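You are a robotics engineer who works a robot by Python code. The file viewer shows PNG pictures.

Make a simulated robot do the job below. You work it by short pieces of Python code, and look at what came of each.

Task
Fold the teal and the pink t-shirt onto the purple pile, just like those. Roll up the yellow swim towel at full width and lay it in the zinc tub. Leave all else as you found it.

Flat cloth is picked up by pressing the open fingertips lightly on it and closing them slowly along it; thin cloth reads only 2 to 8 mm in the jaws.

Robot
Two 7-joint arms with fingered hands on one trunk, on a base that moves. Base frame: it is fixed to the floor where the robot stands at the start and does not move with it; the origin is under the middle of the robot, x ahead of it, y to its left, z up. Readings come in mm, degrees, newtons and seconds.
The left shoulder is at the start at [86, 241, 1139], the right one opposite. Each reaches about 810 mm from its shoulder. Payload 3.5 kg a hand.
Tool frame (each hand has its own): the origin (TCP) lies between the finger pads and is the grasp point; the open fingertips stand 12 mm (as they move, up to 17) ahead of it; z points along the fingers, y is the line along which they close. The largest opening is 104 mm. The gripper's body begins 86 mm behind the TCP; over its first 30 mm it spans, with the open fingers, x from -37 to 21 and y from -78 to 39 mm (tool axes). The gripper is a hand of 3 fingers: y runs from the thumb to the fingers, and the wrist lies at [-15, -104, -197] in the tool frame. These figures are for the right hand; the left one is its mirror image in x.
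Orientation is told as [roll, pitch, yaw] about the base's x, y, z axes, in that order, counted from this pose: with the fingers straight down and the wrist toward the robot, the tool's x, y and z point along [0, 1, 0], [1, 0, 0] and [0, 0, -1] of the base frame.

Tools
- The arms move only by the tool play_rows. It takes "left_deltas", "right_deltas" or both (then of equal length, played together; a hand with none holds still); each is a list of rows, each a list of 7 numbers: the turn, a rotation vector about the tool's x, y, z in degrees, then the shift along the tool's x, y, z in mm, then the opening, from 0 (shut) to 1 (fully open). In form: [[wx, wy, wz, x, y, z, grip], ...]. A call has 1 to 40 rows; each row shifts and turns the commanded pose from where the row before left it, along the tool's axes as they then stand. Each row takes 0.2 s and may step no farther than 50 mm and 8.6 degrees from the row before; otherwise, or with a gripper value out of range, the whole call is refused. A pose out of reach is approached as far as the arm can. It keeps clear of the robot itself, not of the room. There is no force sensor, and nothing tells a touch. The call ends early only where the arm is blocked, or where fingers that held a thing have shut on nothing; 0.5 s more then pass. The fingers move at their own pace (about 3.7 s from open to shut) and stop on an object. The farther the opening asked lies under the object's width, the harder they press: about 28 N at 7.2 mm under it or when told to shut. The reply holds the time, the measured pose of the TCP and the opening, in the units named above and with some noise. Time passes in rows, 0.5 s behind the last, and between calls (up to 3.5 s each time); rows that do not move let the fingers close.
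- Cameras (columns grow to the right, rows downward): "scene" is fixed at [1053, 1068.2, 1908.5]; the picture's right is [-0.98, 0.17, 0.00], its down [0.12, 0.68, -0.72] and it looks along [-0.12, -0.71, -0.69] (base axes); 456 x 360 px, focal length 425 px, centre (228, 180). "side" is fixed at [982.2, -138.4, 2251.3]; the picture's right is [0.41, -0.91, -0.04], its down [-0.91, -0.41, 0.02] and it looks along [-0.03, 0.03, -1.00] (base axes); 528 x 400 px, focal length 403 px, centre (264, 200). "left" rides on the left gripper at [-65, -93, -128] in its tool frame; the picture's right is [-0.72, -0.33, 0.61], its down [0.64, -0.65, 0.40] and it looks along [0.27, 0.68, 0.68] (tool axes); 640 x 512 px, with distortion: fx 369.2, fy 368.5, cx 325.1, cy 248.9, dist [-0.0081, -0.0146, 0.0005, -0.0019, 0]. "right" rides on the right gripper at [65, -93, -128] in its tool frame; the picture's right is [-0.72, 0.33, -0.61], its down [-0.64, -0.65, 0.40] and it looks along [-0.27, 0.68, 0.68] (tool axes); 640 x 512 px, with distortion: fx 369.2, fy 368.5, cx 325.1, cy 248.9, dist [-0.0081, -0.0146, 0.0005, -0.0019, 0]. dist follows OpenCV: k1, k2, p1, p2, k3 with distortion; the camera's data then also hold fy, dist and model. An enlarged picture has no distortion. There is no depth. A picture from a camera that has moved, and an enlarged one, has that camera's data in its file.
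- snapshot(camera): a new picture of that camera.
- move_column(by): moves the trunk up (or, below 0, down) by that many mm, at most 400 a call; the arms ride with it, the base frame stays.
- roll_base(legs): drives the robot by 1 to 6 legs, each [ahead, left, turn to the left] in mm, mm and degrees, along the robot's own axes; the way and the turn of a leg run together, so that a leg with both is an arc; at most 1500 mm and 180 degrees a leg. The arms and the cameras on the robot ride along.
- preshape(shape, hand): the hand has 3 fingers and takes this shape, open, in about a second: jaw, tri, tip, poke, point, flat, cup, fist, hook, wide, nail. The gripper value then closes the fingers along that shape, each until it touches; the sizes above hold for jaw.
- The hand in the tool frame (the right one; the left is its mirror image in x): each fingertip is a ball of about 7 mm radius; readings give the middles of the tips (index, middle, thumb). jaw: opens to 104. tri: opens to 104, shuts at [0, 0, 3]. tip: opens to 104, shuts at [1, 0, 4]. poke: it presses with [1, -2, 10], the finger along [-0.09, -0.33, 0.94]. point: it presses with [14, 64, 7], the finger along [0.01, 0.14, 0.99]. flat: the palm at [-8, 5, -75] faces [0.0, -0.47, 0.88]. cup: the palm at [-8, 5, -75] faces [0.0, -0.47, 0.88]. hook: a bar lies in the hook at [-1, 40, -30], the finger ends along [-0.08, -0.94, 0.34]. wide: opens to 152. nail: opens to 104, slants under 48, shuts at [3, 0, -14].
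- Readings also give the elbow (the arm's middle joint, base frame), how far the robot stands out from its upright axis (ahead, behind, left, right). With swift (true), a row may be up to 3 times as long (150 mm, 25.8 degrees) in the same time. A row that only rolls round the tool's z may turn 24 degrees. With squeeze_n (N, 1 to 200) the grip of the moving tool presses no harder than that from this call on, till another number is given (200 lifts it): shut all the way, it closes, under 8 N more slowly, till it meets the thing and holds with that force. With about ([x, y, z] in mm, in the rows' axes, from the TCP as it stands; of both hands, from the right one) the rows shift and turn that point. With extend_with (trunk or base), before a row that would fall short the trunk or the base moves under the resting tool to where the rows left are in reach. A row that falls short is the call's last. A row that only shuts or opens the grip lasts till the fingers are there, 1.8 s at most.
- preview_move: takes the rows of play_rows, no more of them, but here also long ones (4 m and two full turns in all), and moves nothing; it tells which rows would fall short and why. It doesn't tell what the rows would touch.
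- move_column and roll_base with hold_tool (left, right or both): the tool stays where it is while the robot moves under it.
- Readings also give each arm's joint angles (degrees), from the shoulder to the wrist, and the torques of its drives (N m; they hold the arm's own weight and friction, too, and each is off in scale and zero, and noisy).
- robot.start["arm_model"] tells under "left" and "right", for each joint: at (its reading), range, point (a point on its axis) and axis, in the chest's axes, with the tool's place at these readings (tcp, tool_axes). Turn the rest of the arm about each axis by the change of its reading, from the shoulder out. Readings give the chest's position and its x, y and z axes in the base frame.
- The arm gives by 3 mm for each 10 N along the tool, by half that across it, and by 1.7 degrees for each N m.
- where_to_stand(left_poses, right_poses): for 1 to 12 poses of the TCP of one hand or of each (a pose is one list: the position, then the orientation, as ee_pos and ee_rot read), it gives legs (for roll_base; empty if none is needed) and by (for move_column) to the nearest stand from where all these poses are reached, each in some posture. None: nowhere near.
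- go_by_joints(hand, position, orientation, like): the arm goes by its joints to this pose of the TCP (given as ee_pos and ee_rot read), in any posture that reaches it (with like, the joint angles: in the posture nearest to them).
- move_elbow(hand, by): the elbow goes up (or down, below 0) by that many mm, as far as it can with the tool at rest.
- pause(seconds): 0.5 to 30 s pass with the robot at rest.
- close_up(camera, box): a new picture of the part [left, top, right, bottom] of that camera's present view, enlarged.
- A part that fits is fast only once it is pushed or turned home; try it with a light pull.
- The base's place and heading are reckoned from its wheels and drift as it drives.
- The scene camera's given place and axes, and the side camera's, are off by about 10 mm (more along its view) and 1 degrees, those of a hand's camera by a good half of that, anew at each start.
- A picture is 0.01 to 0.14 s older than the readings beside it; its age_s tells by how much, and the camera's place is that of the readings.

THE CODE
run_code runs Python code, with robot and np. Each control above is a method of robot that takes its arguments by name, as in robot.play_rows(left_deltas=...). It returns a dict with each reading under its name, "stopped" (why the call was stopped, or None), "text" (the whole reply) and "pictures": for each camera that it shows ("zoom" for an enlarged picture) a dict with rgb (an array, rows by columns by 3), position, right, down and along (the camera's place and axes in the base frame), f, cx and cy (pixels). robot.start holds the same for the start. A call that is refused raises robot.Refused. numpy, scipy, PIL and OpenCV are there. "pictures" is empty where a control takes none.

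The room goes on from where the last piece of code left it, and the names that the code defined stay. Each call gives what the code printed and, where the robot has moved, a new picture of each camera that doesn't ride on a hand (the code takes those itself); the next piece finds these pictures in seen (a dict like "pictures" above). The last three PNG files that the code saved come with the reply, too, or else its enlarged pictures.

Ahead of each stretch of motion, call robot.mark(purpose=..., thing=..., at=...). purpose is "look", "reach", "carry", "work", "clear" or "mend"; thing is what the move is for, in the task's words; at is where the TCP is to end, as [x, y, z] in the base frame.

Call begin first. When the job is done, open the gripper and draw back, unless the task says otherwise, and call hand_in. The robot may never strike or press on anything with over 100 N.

Request:
begin()

```text
The code runs in /workdir/runs/start0.
time: 0.0
left_ee_pos: [397.3, 326.8, 1028.2]
left_ee_rot: [-0.1, 0.1, 0.0]
left_grip_width: 103.7
left_shape: jaw
left_fingertips: [[-6.3, 57.8, 2.3], [11.1, 59.1, 4.5], [0.1, -58.8, 2.0]]
left_joint angles: [40.6, 58.4, 7.4, 141.4, 68.8, -113.5, 43.0]
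left_joint torques: [6.13, 7.24, 3.24, -0.44, -0.36, 0.5, 0.05]
left_elbow: [188.0, 499.0, 1019.0]
right_ee_pos: [460.8, -104.2, 948.2]
right_ee_rot: [0.0, 0.0, 0.0]
right_grip_width: 103.6
right_shape: jaw
right_fingertips: [[6.1, 57.9, 3.3], [-10.7, 58.6, 3.7], [0.0, -59.4, 1.8]]
right_joint angles: [95.4, 36.7, -83.1, 130.3, 52.0, -96.4, 89.3]
right_joint torques: [11.32, -0.05, 6.3, 1.11, -0.66, -0.1, -0.07]
right_elbow: [344.0, -398.0, 1119.0]
trunk travel left (down, up): [-237.0, 517.0]
robot x, y, heading: [0.5, 0.5, 0.4]
stands out: [540.0, 240.0, 580.0, 460.0]
chest position: [66.2, 0.0, 1142.7]
chest axes: [[0.983, 0.0, -0.1837], [0.0, 1.0, 0.0], [0.1837, 0.0, 0.983]]
at 0 s; pictures: scene, side
```

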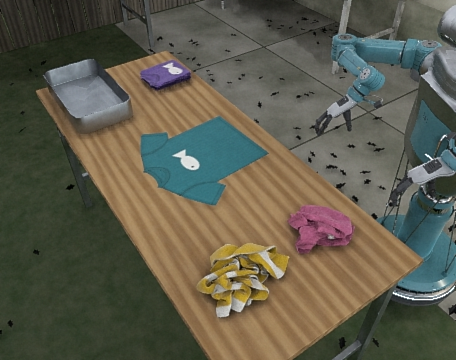

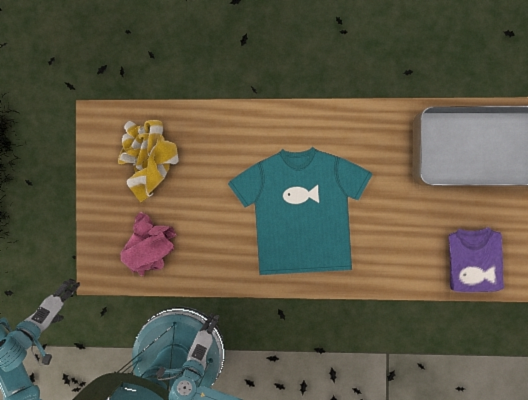

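```python
import numpy as np, json
from PIL import Image
print(robot.start.keys())
for k,v in robot.start['pictures'].items():
    print(k,{a:b for a,b in v.items() if a!='rgb'})
print(robot.start['arm_model'])
def cu(cam,box,name):
    r=robot.close_up(camera=cam,box=box)
    p=r['pictures']['zoom']
    Image.fromarray(np.array(p['rgb'],dtype=np.uint8)).save(name)
    print(name,p['rgb'].shape,{a:b for a,b in p.items() if a!='rgb'})
    return p
pz1=cu('side',[430,215,528,305],'a1.png')
pz2=cu('side',[215,135,385,290],'a2.png')
pz3=cu('scene',[130,45,205,105],'a3.png')
```

```text
dict_keys(['stopped', 'text', 'time', 'left_ee_pos', 'left_ee_rot', 'left_grip_width', 'left_shape', 'left_fingertips', 'left_joint angles', 'left_joint torques', 'left_elbow', 'right_ee_pos', 'right_ee_rot', 'right_grip_width', 'right_shape', 'right_fingertips', 'right_joint angles', 'right_joint torques', 'right_elbow', 'trunk travel left (down, up)', 'robot x, y, heading', 'stands out', 'chest position', 'chest axes', 'pictures', 'arm_model'])
scene {'position': array([1053. , 1068.2, 1908.5]), 'right': array([-0.985 ,  0.1723,  0.    ]), 'down': array([ 0.119 ,  0.6801, -0.7234]), 'along': array([-0.1246, -0.7126, -0.6904]), 'f': 425.0, 'cx': 228.0, 'cy': 180.0, 'age_s': 0.109}
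right {'position': array([ 368.7,  -39.9, 1076. ]), 'right': array([ 0.3266, -0.72  ,  0.6123]), 'down': array([-0.6529, -0.6403, -0.4047]), 'along': array([ 0.6834, -0.2676, -0.6792]), 'f': 369.2, 'cx': 325.1, 'cy': 248.9, 'fy': 368.5, 'dist': array([-0.0081, -0.0146,  0.0005, -0.0019,  0.    ]), 'model': 'radial', 'age_s': 0.024}
left {'position': array([ 304.9,  262.3, 1157.3]), 'right': array([-0.3279, -0.7197, -0.6119]), 'down': array([-0.653 ,  0.6408, -0.4038]), 'along': array([ 0.6827,  0.2671, -0.6801]), 'f': 369.2, 'cx': 325.1, 'cy': 248.9, 'fy': 368.5, 'dist': array([-0.0081, -0.0146,  0.0005, -0.0019,  0.    ]), 'model': 'radial', 'age_s': 0.035}
side {'position': array([ 982.2, -138.4, 2251.3]), 'right': array([ 0.4123, -0.9102, -0.0388]), 'down': array([-0.9105, -0.4132,  0.0161]), 'along': array([-0.0306,  0.0287, -0.9991]), 'f': 403.4, 'cx': 264.0, 'cy': 200.0, 'age_s': 0.064}
{'left': {'at': [40.57, 58.4, 7.41, 141.43, 68.82, -113.51, 43.0], 'range': [[-66.0, 170.0], [-23.0, 147.0], [-147.0, 147.0], [2.0, 144.0], [-164.0, 164.0], [-115.0, 115.0], [-172.0, 172.0]], 'point': [[20.0, 173.5, 0.0], [20.0, 240.5, 0.0], [50.8, 317.6, -36.0], [142.4, 499.3, -99.1], [177.9, 460.5, -21.7], [208.0, 342.4, 123.2], [248.5, 342.3, 86.0]], 'axis': [[0.0, -1.0, 0.0], [0.7596, 0.0, 0.6504], [-0.3408, -0.8517, 0.3981], [0.6473, -0.5197, -0.5577], [-0.1586, 0.6238, -0.7653], [-0.4613, -0.7321, -0.5011], [-0.7373, 0.0021, 0.6756]], 'slides': [False, False, False, False, False, False, False], 'tcp': [346.6, 326.8, -51.7], 'tool_axes': [[0.0007, 1.0, -0.0023], [0.9833, -0.0003, 0.1822], [0.1822, -0.0024, -0.9833]]}, 'right': {'at': [95.36, 36.67, -83.12, 130.33, 52.03, -96.43, 89.3], 'range': [[-66.0, 170.0], [-23.0, 147.0], [-147.0, 147.0], [2.0, 144.0], [-164.0, 164.0], [-115.0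, 115.0], [-172.0, 172.0]], 'point': [[20.0, -173.5, 0.0], [20.0, -240.5, 0.0], [92.3, -294.6, 6.8], [277.5, -397.8, 27.6], [299.0, -307.5, 40.0], [284.8, -119.4, 56.1], [325.4, -119.4, 19.0]], 'axis': [[0.0, -1.0, 0.0], [0.0934, 0.0, -0.9956], [0.7986, -0.5972, 0.0749], [-0.1639, -0.0961, 0.9818], [-0.0753, 0.9936, 0.0847], [0.6746, -0.0118, 0.7381], [0.7382, 0.0008, -0.6746]], 'slides': [False, False, False, False, False, False, False], 'tcp': [423.7, -104.2, -118.7], 'tool_axes': [[-0.0009, 1.0, 0.0002], [0.983, 0.0008, 0.1835], [0.1835, 0.0003, -0.983]]}}
a1.png (400, 528, 3) {'position': array([ 982.2, -138.4, 2251.3]), 'right': array([ 0.4123, -0.9102, -0.0388]), 'down': array([-0.9105, -0.4132,  0.0161]), 'along': array([-0.0306,  0.0287, -0.9991]), 'f': 1793.0, 'cx': -645.3, 'cy': -66.7, 'age_s': 0.064}
a2.png (400, 528, 3) {'position': array([ 982.2, -138.4, 2251.3]), 'right': array([ 0.4123, -0.9102, -0.0388]), 'down': array([-0.9105, -0.4132,  0.0161]), 'along': array([-0.0306,  0.0287, -0.9991]), 'f': 1041.1, 'cx': 171.1, 'cy': 167.7, 'age_s': 0.064}
a3.png (360, 456, 3) {'position': array([1053. , 1068.2, 1908.5]), 'right': array([-0.985 ,  0.1723,  0.    ]), 'down': array([ 0.119 ,  0.6801, -0.7234]), 'along': array([-0.1246, -0.7126, -0.6904]), 'f': 2550.0, 'cx': 591.0, 'cy': 810.0, 'age_s': 0.109}
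at 0 s; pictures: a1.png, a2.png, a3.png
```

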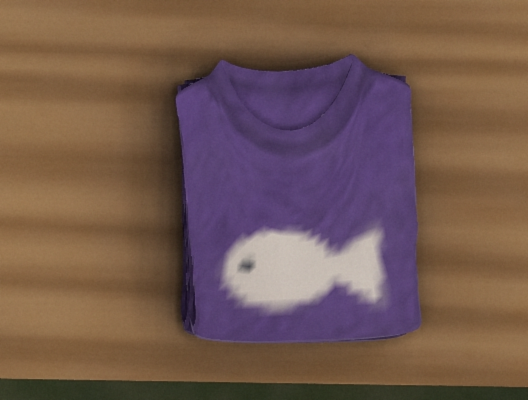

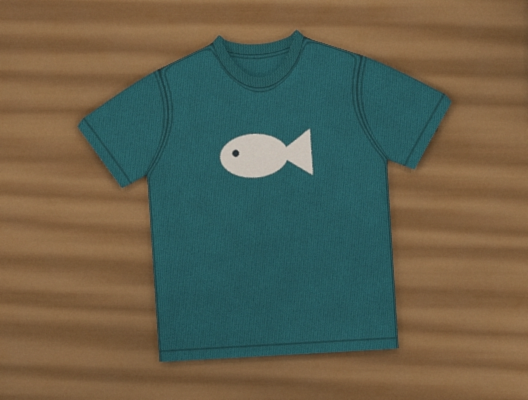

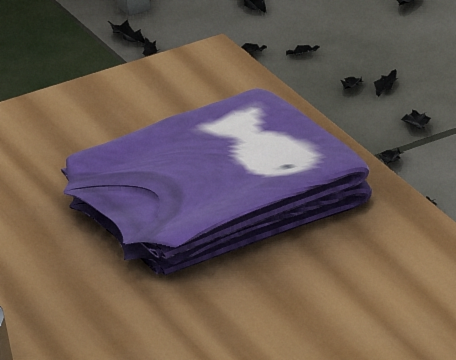

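```python
pz4=cu('side',[100,110,200,210],'a1.png')
pz5=cu('side',[100,200,200,290],'a2.png')
pz6=cu('scene',[275,190,370,265],'a3.png')
```

```text
a1.png (400, 528, 3) {'position': array([ 982.2, -138.4, 2251.3]), 'right': array([ 0.4123, -0.9102, -0.0388]), 'down': array([-0.9105, -0.4132,  0.0161]), 'along': array([-0.0306,  0.0287, -0.9991]), 'f': 1613.7, 'cx': 720.0, 'cy': 360.0, 'age_s': 0.064}
a2.png (400, 528, 3) {'position': array([ 982.2, -138.4, 2251.3]), 'right': array([ 0.4123, -0.9102, -0.0388]), 'down': array([-0.9105, -0.4132,  0.0161]), 'along': array([-0.0306,  0.0287, -0.9991]), 'f': 1793.0, 'cx': 770.7, 'cy': 0.0, 'age_s': 0.064}
a3.png (360, 456, 3) {'position': array([1053. , 1068.2, 1908.5]), 'right': array([-0.985 ,  0.1723,  0.    ]), 'down': array([ 0.119 ,  0.6801, -0.7234]), 'along': array([-0.1246, -0.7126, -0.6904]), 'f': 2040.0, 'cx': -225.6, 'cy': -48.0, 'age_s': 0.109}
at 0 s; pictures: a1.png, a2.png, a3.png
```

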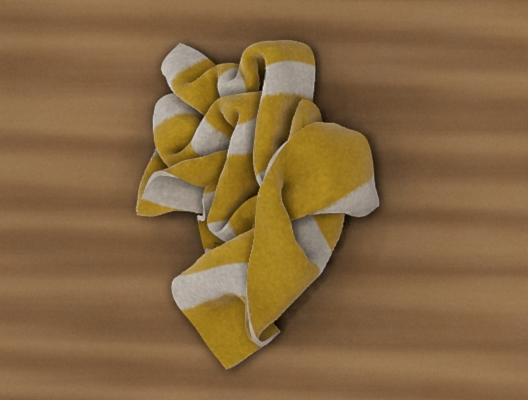

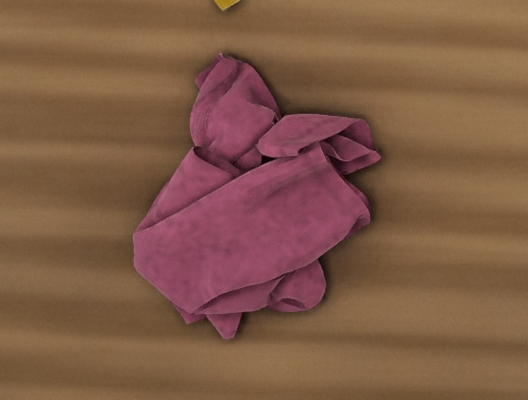

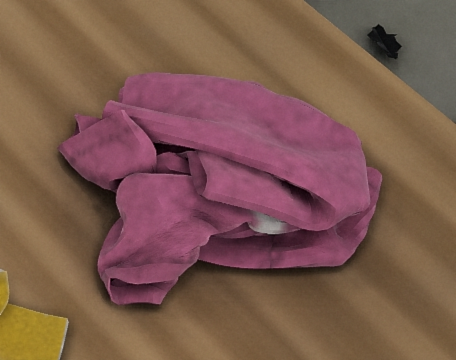

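```python
pz7=cu('scene',[185,230,305,325],'a1.png')
pz8=cu('scene',[30,45,150,140],'a2.png')
im=np.hstack([robot.start['pictures']['left']['rgb'],robot.start['pictures']['right']['rgb']])
Image.fromarray(im.astype(np.uint8)).save('a3.png')
```

```text
a1.png (360, 456, 3) {'position': array([1053. , 1068.2, 1908.5]), 'right': array([-0.985 ,  0.1723,  0.    ]), 'down': array([ 0.119 ,  0.6801, -0.7234]), 'along': array([-0.1246, -0.7126, -0.6904]), 'f': 1610.5, 'cx': 163.6, 'cy': -189.5, 'age_s': 0.109}
a2.png (360, 456, 3) {'position': array([1053. , 1068.2, 1908.5]), 'right': array([-0.985 ,  0.1723,  0.    ]), 'down': array([ 0.119 ,  0.6801, -0.7234]), 'along': array([-0.1246, -0.7126, -0.6904]), 'f': 1610.5, 'cx': 750.9, 'cy': 511.6, 'age_s': 0.109}
at 0 s; pictures: a1.png, a2.png, a3.png
```

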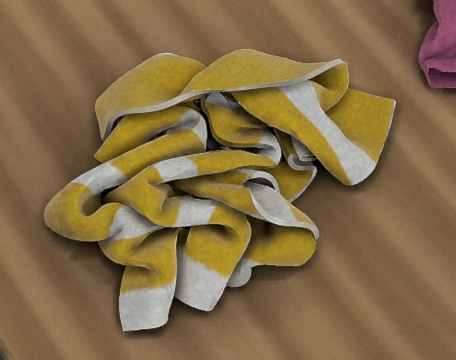

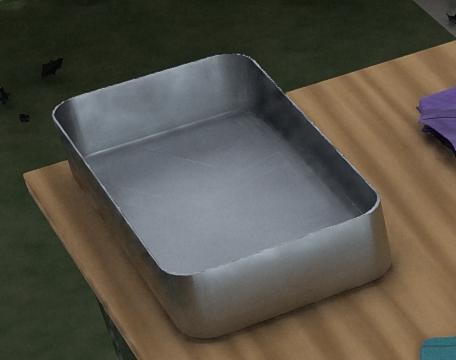

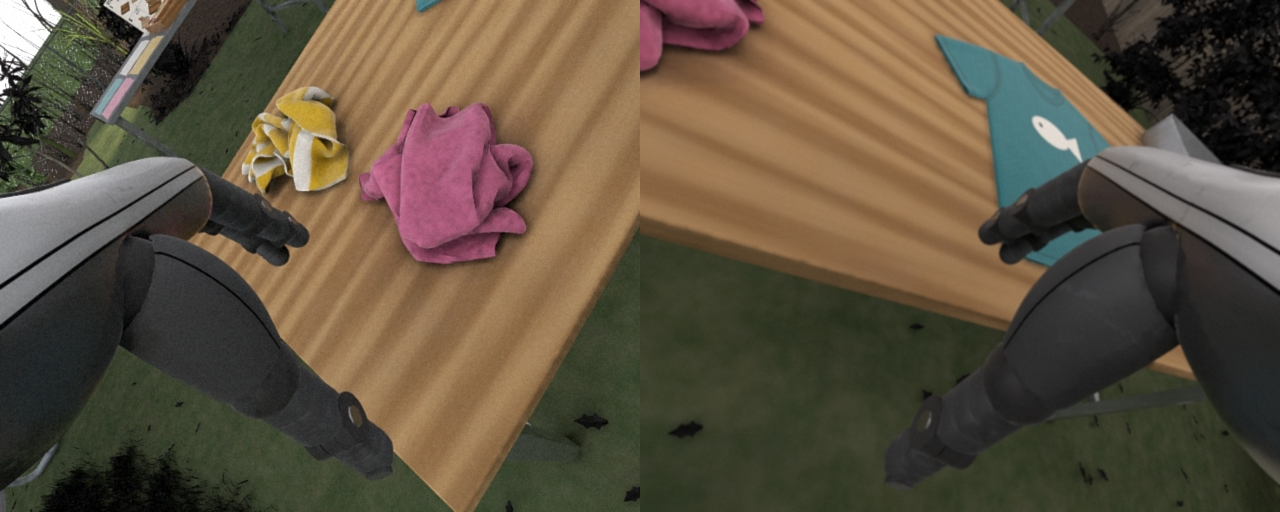

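```python
import cv2
from scipy.spatial.transform import Rotation as Rot
def ray(p,u,v):
    if 'dist' in p and p.get('dist') is not None:
        K=np.array([[p['f'],0,p['cx']],[0,p.get('fy',p['f']),p['cy']],[0,0,1]])
        x,y=cv2.undistortPoints(np.array([[[u,v]]],float),K,np.array(p['dist'],float))[0,0]
    else:
        x,y=(u-p['cx'])/p['f'],(v-p['cy'])/p['f']
    d=np.array(p['along'])+x*np.array(p['right'])+y*np.array(p['down'])
    return np.array(p['position'],float),d/np.linalg.norm(d)
def onz(p,u,v,z):
    o,d=ray(p,u,v); return o+d*(z-o[2])/d[2]
def proj(p,P):
    P=np.atleast_2d(np.array(P,float))-np.array(p['position'])
    x=P@np.array(p['right']);y=P@np.array(p['down']);z=P@np.array(p['along'])
    x=x/z;y=y/z
    if 'dist' in p and p.get('dist') is not None:
        k1,k2,p1,p2,k3=p['dist']; r2=x*x+y*y; c=1+k1*r2+k2*r2*r2+k3*r2**3
        x,y=x*c+2*p1*x*y+p2*(r2+2*x*x), y*c+p1*(r2+2*y*y)+2*p2*x*y
    return np.stack([p['cx']+p['f']*x,p['cy']+p.get('fy',p['f'])*y],1)
def tri(*obs):
    A=np.zeros((3,3));b=np.zeros(3);rs=[]
    for p,u,v in obs:
        o,d=ray(p,u,v);M=np.eye(3)-np.outer(d,d);A+=M;b+=M@o;rs.append((o,M))
    X=np.linalg.solve(A,b)
    return X.round(1),[round(float(np.linalg.norm(M@(X-o))),1) for o,M in rs]
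np.set_printoptions(suppress=True,precision=1,linewidth=150)
S0=robot.start['pictures']
pz9=cu('scene',[130,105,280,215],'a1.png')
pz10=cu('scene',[340,200,456,320],'a2.png')
pz11=cu('side',[40,70,240,320],'a3.png')
```

```text
a1.png (360, 456, 3) {'position': array([1053. , 1068.2, 1908.5]), 'right': array([-1. ,  0.2,  0. ]), 'down': array([ 0.1,  0.7, -0.7]), 'along': array([-0.1, -0.7, -0.7]), 'f': 1292.0, 'cx': 297.9, 'cy': 240.8, 'age_s': 0.109}
a2.png (360, 456, 3) {'position': array([1053. , 1068.2, 1908.5]), 'right': array([-1. ,  0.2,  0. ]), 'down': array([ 0.1,  0.7, -0.7]), 'along': array([-0.1, -0.7, -0.7]), 'f': 1275.0, 'cx': -228.0, 'cy': -60.0, 'age_s': 0.109}
a3.png (400, 528, 3) {'position': array([ 982.2, -138.4, 2251.3]), 'right': array([ 0.4, -0.9, -0. ]), 'down': array([-0.9, -0.4,  0. ]), 'along': array([-0.,  0., -1.]), 'f': 645.5, 'cx': 422.4, 'cy': 208.0, 'age_s': 0.064}
at 0 s; pictures: a1.png, a2.png, a3.png
```

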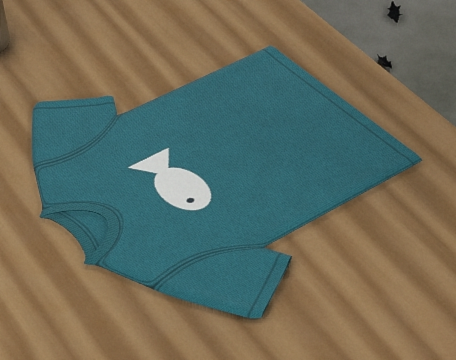

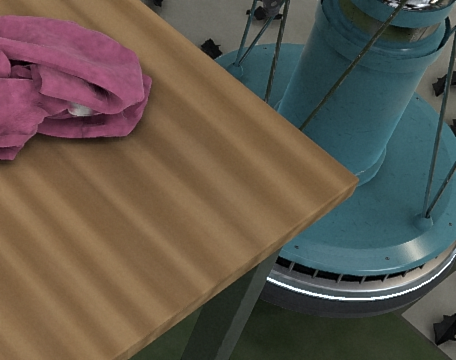

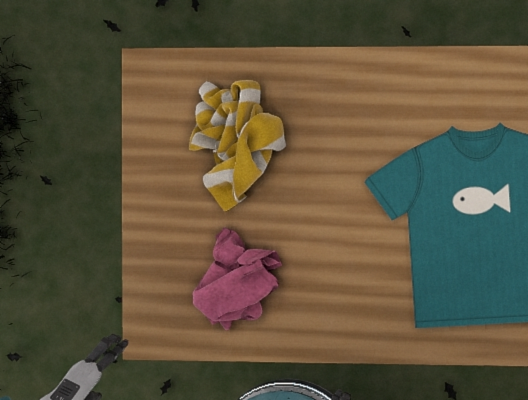

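```python
pts={'hemL':((pz2,160,361),(pz9,422,159)),'hemR':((pz2,398,348),(pz9,270,46)),'eye':((pz2,236,153),(pz9,191,201),(S0['right'],1039-640,122)),
'slLtop':((pz2,78,125),(pz9,261,320)),'slLbot':((pz2,123,187),(pz9,292,256),(S0['right'],937-640,37)),'slRtop':((pz2,453,101),(pz9,33,102)),'slRbot':((pz2,414,168),(pz9,113,96)),
'tabcorner':((pz11,122,359),(pz10,357,178)),'pile eye':((pz1,246,265),(pz3,288,167))}
for k,v in pts.items(): print(k,tri(*v), tri(*v[:2]))
print(tri((pz11,122,359),(pz10,357,178),(S0['left'],458,511)))
print(tri((pz2,123,187),(S0['right'],937-640,37)), tri((pz9,292,256),(S0['right'],937-640,37)))
print(tri((pz2,78,125),(S0['right'],937-640,37)), tri((pz9,261,320),(S0['right'],937-640,37)))
```

```text
hemL (array([ 676.3, -192.7,  808. ]), [10.0, 10.0]) (array([ 676.3, -192.7,  808. ]), [10.0, 10.0])
hemR (array([ 831.8, -484.7,  806. ]), [8.8, 8.8]) (array([ 831.8, -484.7,  806. ]), [8.8, 8.8])
eye (array([ 985.5, -164.7,  810.5]), [9.9, 9.8, 4.1]) (array([ 984.7, -169.9,  803. ]), [9.1, 9.1])
slLtop (array([928.4,  47.6, 799.5]), [10.0, 10.0]) (array([928.4,  47.6, 799.5]), [10.0, 10.0])
slLbot (array([876.4,  -7.4, 837.7]), [43.0, 6.0, 44.0]) (array([875.7, -45.9, 804.9]), [10.0, 10.0])
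slRtop (array([1175.5, -411.8,  805. ]), [6.1, 6.1]) (array([1175.5, -411.8,  805. ]), [6.1, 6.1])
slRbot (array([1067. , -400.7,  809.2]), [8.6, 8.6]) (array([1067. , -400.7,  809.2]), [8.6, 8.6])
tabcorner (array([325.6, 392. , 805.2]), [11.5, 11.5]) (array([325.6, 392. , 805.2]), [11.5, 11.5])
pile eye (array([ 982.3, -832. ,  842. ]), [8.2, 8.2]) (array([ 982.3, -832. ,  842. ]), [8.2, 8.2])
(array([329.6, 394. , 811.1]), [11.9, 11.9, 3.6])
(array([882.2,  -5.6, 831.6]), [43.2, 43.2]) (array([868.7,  23.6, 852.1]), [16.6, 16.6])
(array([938.5,  46.2, 805.5]), [0.3, 0.3]) (array([921.5,  48.7, 808.7]), [6.3, 6.3])
at 0 s; pictures: none, as the robot has not moved
```

```python
import time,datetime
def cu(cam,box,name=None,quiet=True):
    r=robot.close_up(camera=cam,box=[int(round(b)) for b in box])
    p=r['pictures']['zoom']
    if name: Image.fromarray(np.array(p['rgb'],dtype=np.uint8)).save(name)
    return p
R0=np.array([[0,1,0],[1,0,0],[0,0,-1]],float).T
def Rof(rpy): return Rot.from_euler('xyz',rpy,degrees=True).as_matrix()@R0
def rpyof(R): return Rot.from_matrix(R@R0.T).as_euler('xyz',degrees=True)
def tips(st,h):
    return np.array(st[h+'_ee_pos'])+np.array(st[h+'_fingertips'])@Rof(st[h+'_ee_rot']).T
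def draw(p,P,col=(255,0,0),im=None,sc=1):
    if im is None: im=cv2.resize(np.ascontiguousarray(p['rgb']).astype(np.uint8),None,fx=sc,fy=sc,interpolation=cv2.INTER_CUBIC)
    for u,v in proj(p,P):
        cv2.circle(im,(int(round(u*sc)),int(round(v*sc))),2,col,-1)
    return im
st=robot.start
ims=[];cal0={}
for cam in ['side','scene']:
    row=[]
    for h in ['left','right']:
        T=tips(st,h); c=proj(S0[cam],T).mean(0)
        p=cu(cam,[c[0]-40,c[1]-32,c[0]+40,c[1]+32]); cal0[cam,h]=p
        row.append(draw(p,T)); print(cam,h,proj(p,T))
    Image.fromarray(np.hstack(row)).save(f'c_{cam}.png')
```

```text
side left [[307.5 138. ]
 [279.5 120. ]
 [202.4 344.3]]
side right [[282.1 127.6]
 [311.8 139.7]
 [200.8 335. ]]
scene left [[153.2 177.6]
 [164.9 205.6]
 [372.1 157.4]]
scene right [[174.4 194.5]
 [165.1 179.6]
 [341.9 168.3]]
at 0 s; pictures: c_side.png, c_scene.png
```

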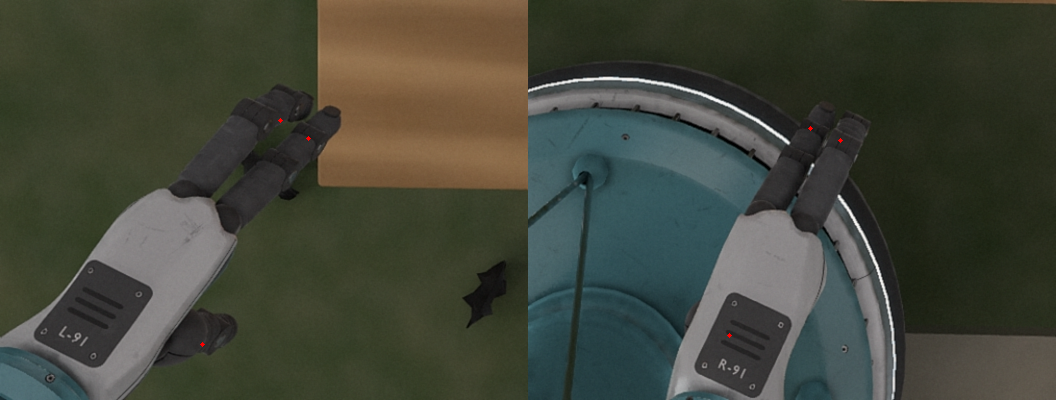

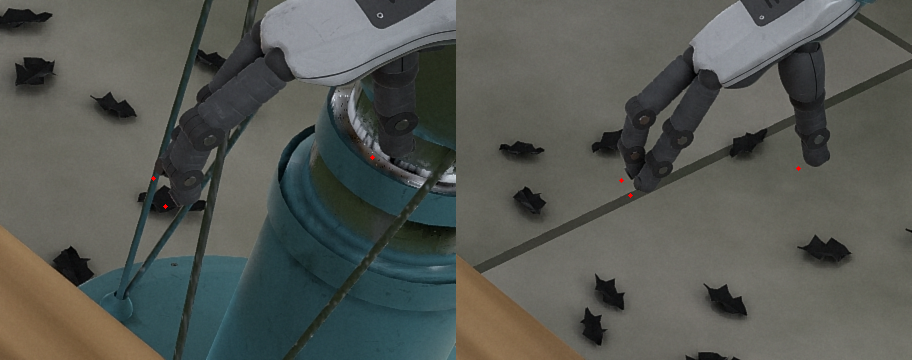

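```python
pr1=cu('right',[280,20,480,180],'a1.png')
pr2=cu('right',[300,160,460,288])
pr3=cu('right',[200,400,340,512])
pl1=cu('left',[230,180,370,292])
pl2=cu('left',[340,384,500,512])
a=np.hstack([draw(pr2,tips(st,'right')),draw(pr3,tips(st,'right'))]); Image.fromarray(a).save('a2.png')
a=np.hstack([draw(pl1,tips(st,'left')),draw(pl2,tips(st,'left'))]); Image.fromarray(a).save('a3.png')
print({k:v for k,v in pr1.items() if k!='rgb'})
```

```text
{'position': array([ 368.7,  -39.9, 1076. ]), 'right': array([ 0.3, -0.7,  0.6]), 'down': array([-0.7, -0.6, -0.4]), 'along': array([ 0.7, -0.3, -0.7]), 'f': 1159.0, 'cx': 144.1, 'cy': 728.7, 'age_s': 0.024}
at 0 s; pictures: a1.png, a2.png, a3.png
```

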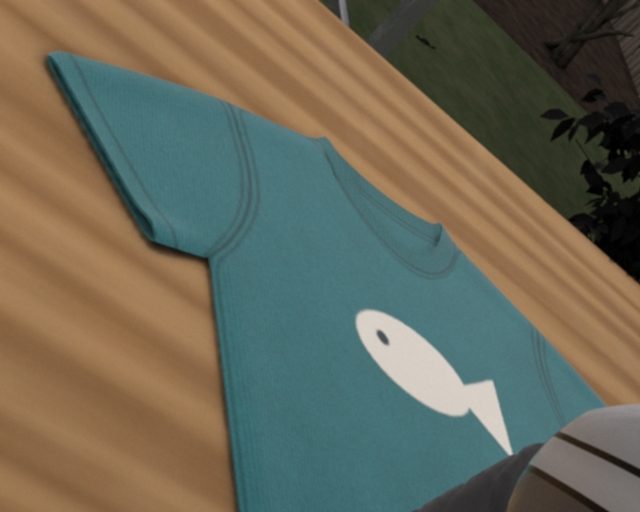

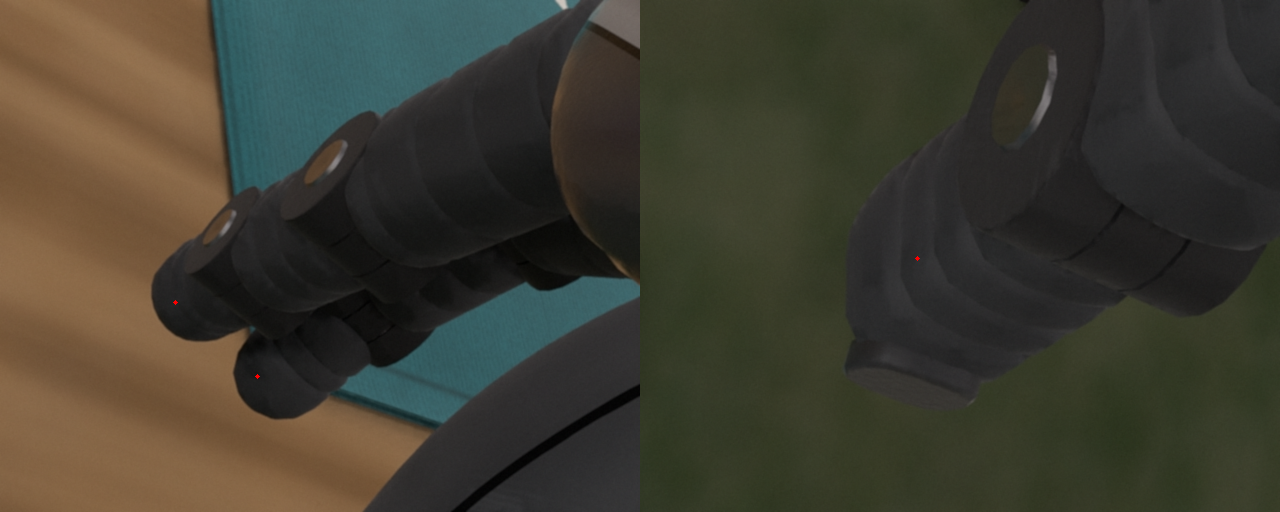

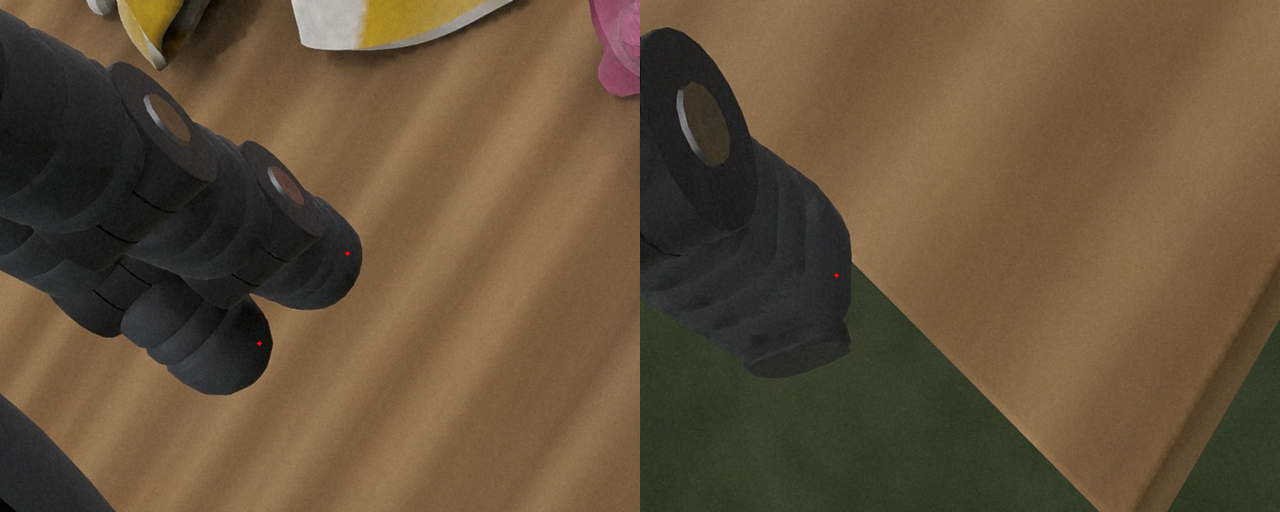

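```python
from scipy.optimize import least_squares
CAL={k:np.zeros(6) for k in ['side','scene','left','right']}
def corr(p,cam,c=None):
    c=CAL[cam] if c is None else c
    B=np.array([p['right'],p['down'],p['along']],float).T
    q=dict(p); B2=B@Rot.from_rotvec(np.radians(c[3:])).as_matrix()
    q['position']=np.array(p['position'])+B@c[:3]; q['right'],q['down'],q['along']=B2.T
    return q
TL=tips(st,'left');TR=tips(st,'right')
known=[('side',cal0['side','left'],TL[0],(329,119),6),('side',cal0['side','left'],TL[1],(300,103),6),('side',cal0['side','left'],TL[2],(222,327),6),
('side',cal0['side','right'],TR[0],(295,114),6),('side',cal0['side','right'],TR[1],(327,127),6),
('scene',cal0['scene','left'],TL[2],(400,152),6),('scene',cal0['scene','left'],TL[1],(186,194),5),
('scene',cal0['scene','right'],TR[2],(359,155),5),('scene',cal0['scene','right'],TR[0],(190,180),5),('scene',cal0['scene','right'],TR[1],(179,166),6),
('right',pr2,TR[0],(196,297),8),('right',pr2,TR[1],(279,374),8),('right',pr3,TR[2],(280,265),25),
('left',pl1,TL[0],(314,260),8),('left',pl1,TL[1],(222,345),8),('left',pl2,TL[2],(780-640,275),25)]
def sh(a,b,c=None): return [('side',pz2,a),('scene',pz9,b)]+([('right',pr1,c)] if c else [])
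free=[(5,sh((236,153),(191,201),(383,337))),(5,sh((310,128),(128,168),(492,380))),(5,sh((313,175),(168,148),(511,455))),
(5,sh((219,36),(86,264),(325,138))),(5,sh((297,31),(41,217),(440,223))),(4,sh((78,125),(261,320),(48,57))),(4,sh((123,187),(292,256),(148,238))),(4,sh((147,176),(268,247),(209,259))),
(4,sh((160,361),(422,159))),(4,sh((398,348),(270,46))),(4,sh((453,101),(33,102))),(4,sh((414,168),(113,96))),
(0,[('side',pz11,(122,359)),('scene',pz10,(357,178)),('left',pl2,(1118-640,530))]),
(None,[('side',pz1,(246,265)),('scene',pz3,(288,167))]),(None,[('side',pz1,(380,226)),('scene',pz3,(197,126))]),
(None,[('side',pz4,(227,369)),('scene',pz7,(396,100))])]
def bundle():
    names=['side','scene','left','right']
    X0=[tri(*[(corr(p,c),*uv) for c,p,uv in ob])[0] for _,ob in free]
    def res(x):
        C={n:x[6*i:6*i+6] for i,n in enumerate(names)}; zt=x[24]; X=x[25:].reshape(-1,3); r=[]
        for n in names:
            s=1 if n in('side','scene') else .55
            r+=list(C[n]/(s*np.array([7,7,12,.7,.7,.7])))
        for c,p,P,uv,s in known: r+=list((proj(corr(p,c,C[c]),P)[0]-uv)/s)
        for (dz,ob),P in zip(free,X):
            if dz is not None: r.append((P[2]-zt-dz)/1.5)
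            for c,p,uv in ob: r+=list((proj(corr(p,c,C[c]),P)[0]-uv)/(1.5 if c in('side','scene') else 4))
        return np.array(r)
    s=least_squares(res,np.r_[np.concatenate([CAL[n] for n in names]),805,np.ravel(X0)],loss='soft_l1')
    cov=np.linalg.inv(s.jac.T@s.jac)
    for i,n in enumerate(names): CAL[n]=s.x[6*i:6*i+6]; print(n,np.round(CAL[n],2).tolist())
    print('zt',s.x[24],np.sqrt(cov[24,24]),'rms',np.sqrt(np.mean(s.fun**2)))
    return s
s=bundle(); print(s.x[25:].reshape(-1,3)); ZT=s.x[24]
```

```text
side [-2.53, 5.91, -3.7, 0.07, -0.27, -0.2]
scene [1.28, -2.48, 3.02, -0.25, -0.43, 0.39]
left [3.99, -0.52, -1.02, 0.07, 0.17, -0.3]
right [-1.4, 0.55, 1.67, 0.03, -0.33, 0.04]
zt 800.7381808763787 2.486671463573132 rms 0.42879610333465445
[[ 986.6 -163.6  805.7]
 [1060.5 -242.4  805.7]
 [1004.5 -272.   806.1]
 [1124.4  -74.3  804.9]
 [1175.5 -169.1  805.2]
 [ 929.9   52.8  803.7]
 [ 877.3  -38.9  805.1]
 [ 904.4  -63.8  804.6]
 [ 677.9 -188.8  804.9]
 [ 834.3 -479.7  804.5]
 [1177.2 -405.7  805. ]
 [1069.4 -396.3  805.3]
 [ 326.3  394.8  801.6]
 [ 985.1 -828.1  838.2]
 [1055.1 -906.1  840.4]
 [ 736.3  314.   810.1]]
at 0 s; pictures: none, as the robot has not moved
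```

```python
def cuc(cam,box,name=None): return corr(cu(cam,box,name),cam)
def snap(cam): return corr(robot.snapshot(camera=cam)['pictures'][cam],cam)
sd=corr(S0['side'],'side'); sc=corr(S0['scene'],'scene')
C0=onz(corr(pz11,'side'),122,359,ZT); C1=onz(corr(pz11,'side'),122,48,ZT); C2=onz(corr(pz1,'side'),528,388,ZT)
print(C0,C1,C2,np.linalg.norm(C1-C0))
e2=(C0-C2)/np.linalg.norm(C0-C2); e1=np.array([e2[1],-e2[0],0]); TH=np.degrees(np.arctan2(e1[1],e1[0])); print(TH, np.degrees(np.arctan2(*(C1-C0)[[1,0]])))
ZT=801.0
O=np.array([C0[0],C0[1],ZT]); RT=np.array([e1,e2,[0,0,1]]).T
def W(a,b=None,h=0):
    if b is not None: a=[a,b,h]
    return O+np.array(a,float)@RT.T
def T(P): return (np.array(P,float)-O)@RT
print('far-right corners',T(onz(corr(pz3,'scene'),222,33,ZT)),T(onz(corr(pz8,'scene'),23,174,ZT)))
print('robot',T([0,0,0]))
def ortho(a0,a1,b0,b1,s=1.5,h=0,name='o.png',grid=50,cam='side',marks=None,gain=1.0):
    # picture: up = +a (away), right = -b
    A=np.arange(a1,a0,-1/s);B=np.arange(b1,b0,-1/s)
    AA,BB=np.meshgrid(A,B,indexing='ij'); P=W(np.stack([AA,BB,np.full_like(AA,h)],-1).reshape(-1,3))
    full=sd if cam=='side' else sc
    Wd,Hd=(528,400) if cam=='side' else (456,360)
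    uv=proj(full,P); out=np.zeros((len(P),3),np.uint8)
    z=min(6,max(1,s*4.0)); tw,th=Wd/z,Hd/z
    u0,v0=np.maximum(uv.min(0),0);u1,v1=np.minimum(uv.max(0),[Wd,Hd])
    for uu in np.arange(u0-2,u1,tw-6):
        for vv in np.arange(v0-2,v1,th-6):
            l=min(max(uu,0),Wd-tw);t=min(max(vv,0),Hd-th)
            p=cuc(cam,[l,t,l+tw,t+th]); q=proj(p,P)
            m=(q[:,0]>1)&(q[:,0]<Wd-2)&(q[:,1]>1)&(q[:,1]<Hd-2)
            im=cv2.remap(np.ascontiguousarray(p['rgb']).astype(np.uint8),q[:,0].reshape(AA.shape).astype(np.float32),q[:,1].reshape(AA.shape).astype(np.float32),cv2.INTER_LINEAR)
            out[m]=im.reshape(-1,3)[m]
    out=out.reshape(*AA.shape,3); out=np.clip(out*gain,0,255).astype(np.uint8); raw=out.copy()
    if grid:
        ov=out.copy()
        for a in np.arange(np.ceil(a0/grid)*grid,a1,grid):
            y=int((a1-a)*s); cv2.line(ov,(0,y),(len(B),y),(255,255,255),1); cv2.putText(out,str(int(a)),(2,y-2),0,.4,(255,255,0),1); cv2.putText(ov,str(int(a)),(2,y-2),0,.4,(255,255,0),1)
        for b in np.arange(np.ceil(b0/grid)*grid,b1,grid):
            x=int((b1-b)*s); cv2.line(ov,(x,0),(x,len(A)),(255,255,255),1); cv2.putText(out,str(int(b)),(x+2,12),0,.4,(255,255,0),1); cv2.putText(ov,str(int(b)),(x+2,12),0,.4,(255,255,0),1)
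        out=cv2.addWeighted(out,.78,ov,.22,0)
    for m in (marks or []):
        cv2.circle(out,(int((b1-m[1])*s),int((a1-m[0])*s)),3,(255,0,0),-1)
    if name: Image.fromarray(out).save(name)
    return raw
o0=ortho(-50,750,-1650,50,s=0.9,grid=100,gain=1.2)
```

```text
[323.7 396.6 800.7] [976.9 689.7 800.7] [  989.8 -1085.9   800.7] 715.9716538757189
24.195295166939484 24.164528893897728
far-right corners [    4.  -1693.5     0. ] [  718.5 -1692.6     0. ]
robot [-457.8 -229.1 -801. ]
at 0 s; pictures: o.png
```

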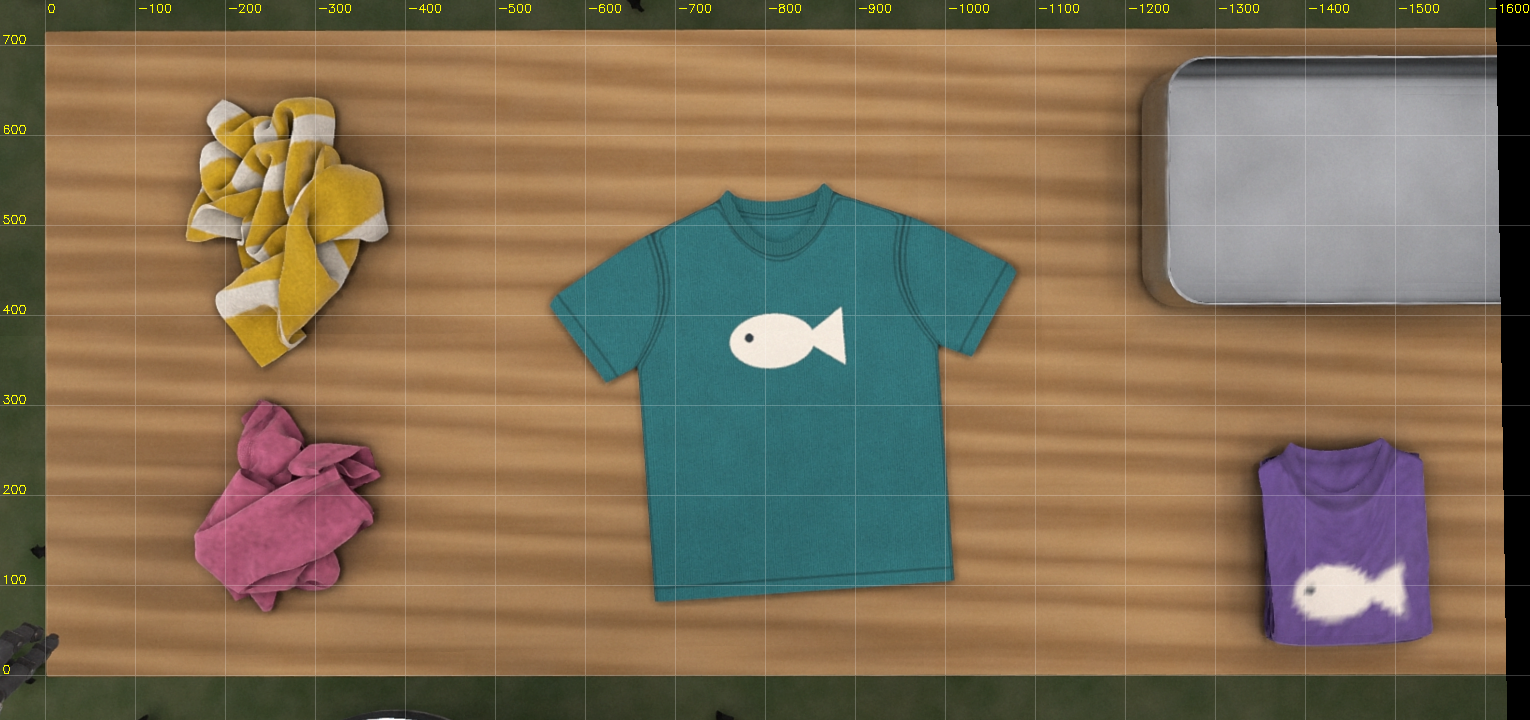

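```python
_=ortho(0,300,-1580,-1280,s=2,h=38,name='a1.png',gain=1.4)
p=cuc('scene',[130,45,205,105]); im=cv2.resize(np.clip(p['rgb']*1.8,0,255).astype(np.uint8),None,fx=2.2,fy=2.2,interpolation=cv2.INTER_CUBIC); Image.fromarray(im).save('a2.png')
print(T(s.x[25:].reshape(-1,3)))
def pose(a,b,h,yaw=0,pitch=0,roll=0):
    R=RT@Rot.from_euler('xyz',[roll,pitch,yaw],degrees=True).as_matrix()@R0
    return list(W(a,b,h))+list(rpyof(R))
for pit in [0,-20]:
    r=robot.where_to_stand(left_poses=[pose(495,-710,10,0,pit),pose(495,-710,480,0,pit),pose(100,-710,10,0,0)],right_poses=[pose(505,-910,10,0,pit),pose(505,-910,480,0,pit),pose(100,-910,10)])
    print(r['text'])
r=robot.where_to_stand(left_poses=[pose(495,-710,10)],right_poses=[pose(505,-910,10)]);print(r)
```

```text
[[  375.1  -782.7     4.7]
 [  410.2  -884.9     4.7]
 [  347.   -888.9     5.1]
 [  537.4  -757.8     3.9]
 [  545.2  -865.1     4.2]
 [  412.1  -562.1     2.7]
 [  326.5  -624.2     4.1]
 [  341.   -658.      3.6]
 [   83.2  -679.2     3.9]
 [  106.7 -1008.6     3.5]
 [  449.8 -1081.7     4. ]
 [  355.2 -1029.      4.3]
 [    1.7    -2.7     0.6]
 [  101.4 -1388.2    37.2]
 [  133.3 -1488.1    39.4]
 [  342.5  -244.5     9.1]]
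legs: None
by: None
legs: None
by: None
{'stopped': None, 'text': 'legs: [[525.0, -300.0, 0.0], [0.0, 0.0, 15.0]]\nby: 0.0', 'legs': [[525.0, -300.0, 0.0], [0.0, 0.0, 15.0]], 'by': 0.0, 'pictures': {}}
at 0 s; pictures: scene, side, a1.png, a2.png
```

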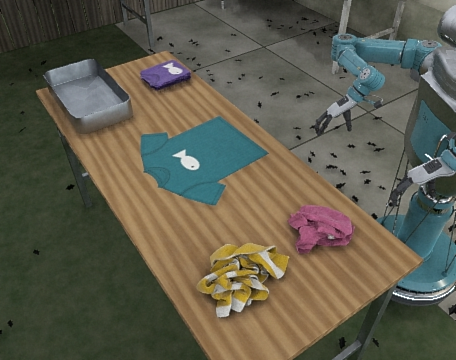

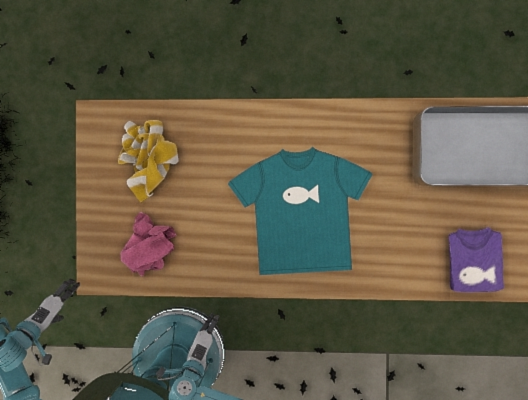

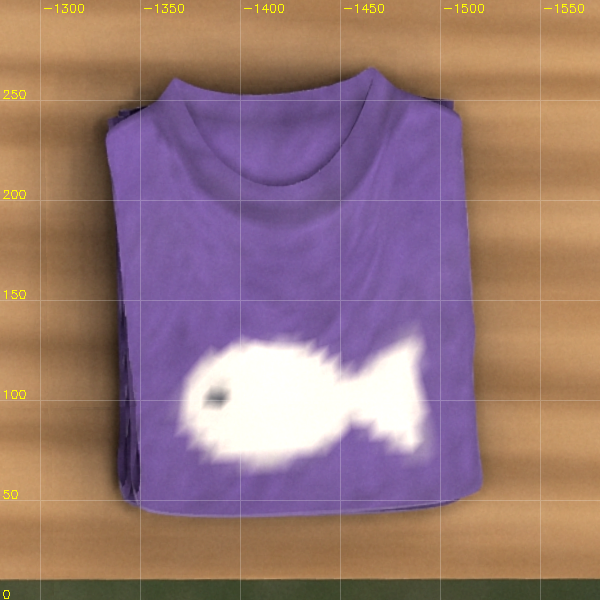

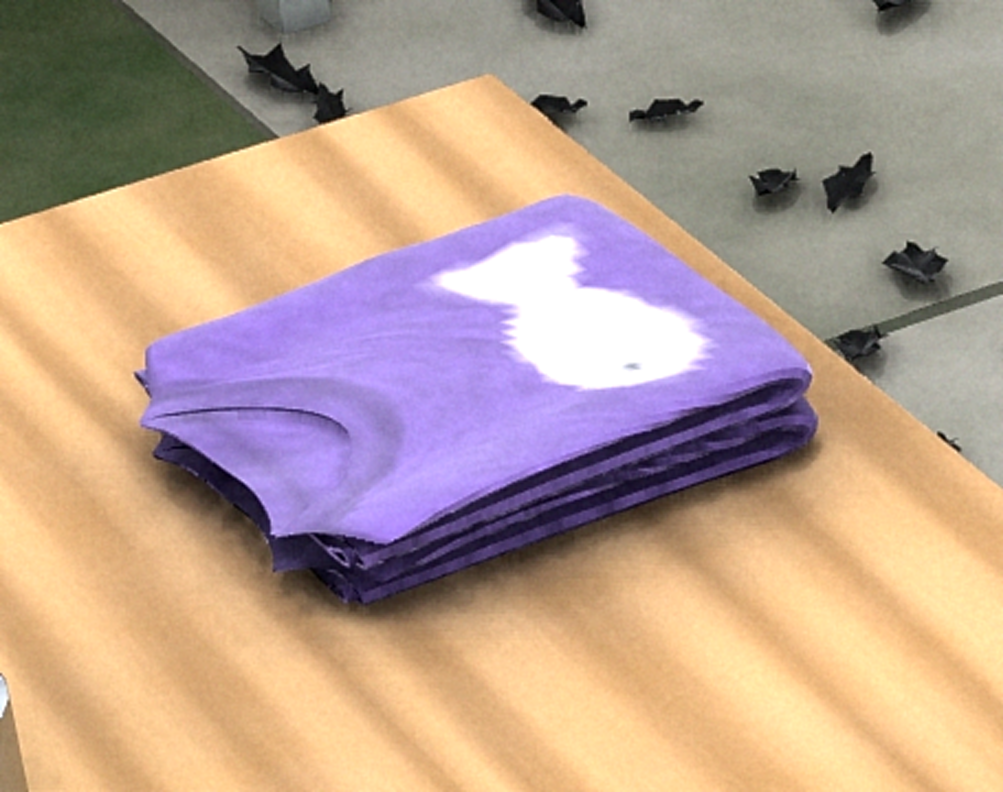

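```python
p=cuc('scene',[250,60,456,320])
im=cv2.resize(np.clip(p['rgb']*1.3,0,255).astype(np.uint8),None,fx=2,fy=2)
for z,r in [(801,100),(801,150),(801,200),(60,240),(600,150)]:
    ang=np.radians(np.arange(0,360,15)); im=draw(p,np.stack([r*np.cos(ang),r*np.sin(ang),np.full_like(ang,z)],1),im=im,sc=2,col=(255,0,0) if z==801 else (255,255,0))
Image.fromarray(im).save('a1.png')
p=cuc('right',[0,150,640,512]); Image.fromarray(np.clip(p['rgb']*2.2,0,255).astype(np.uint8)).save('a2.png')
p=cuc('side',[60,280,260,400]); im=cv2.resize(np.clip(p['rgb']*1.5,0,255).astype(np.uint8),None,fx=2,fy=2)
for z,r in [(801,100),(801,150),(60,240)]:
    im=draw(p,np.stack([r*np.cos(ang),r*np.sin(ang),np.full_like(ang,z)],1),im=im,sc=2,col=(255,0,0) if z==801 else (255,255,0))
Image.fromarray(im).save('a3.png')
```

```text
at 0 s; pictures: a1.png, a2.png, a3.png
```

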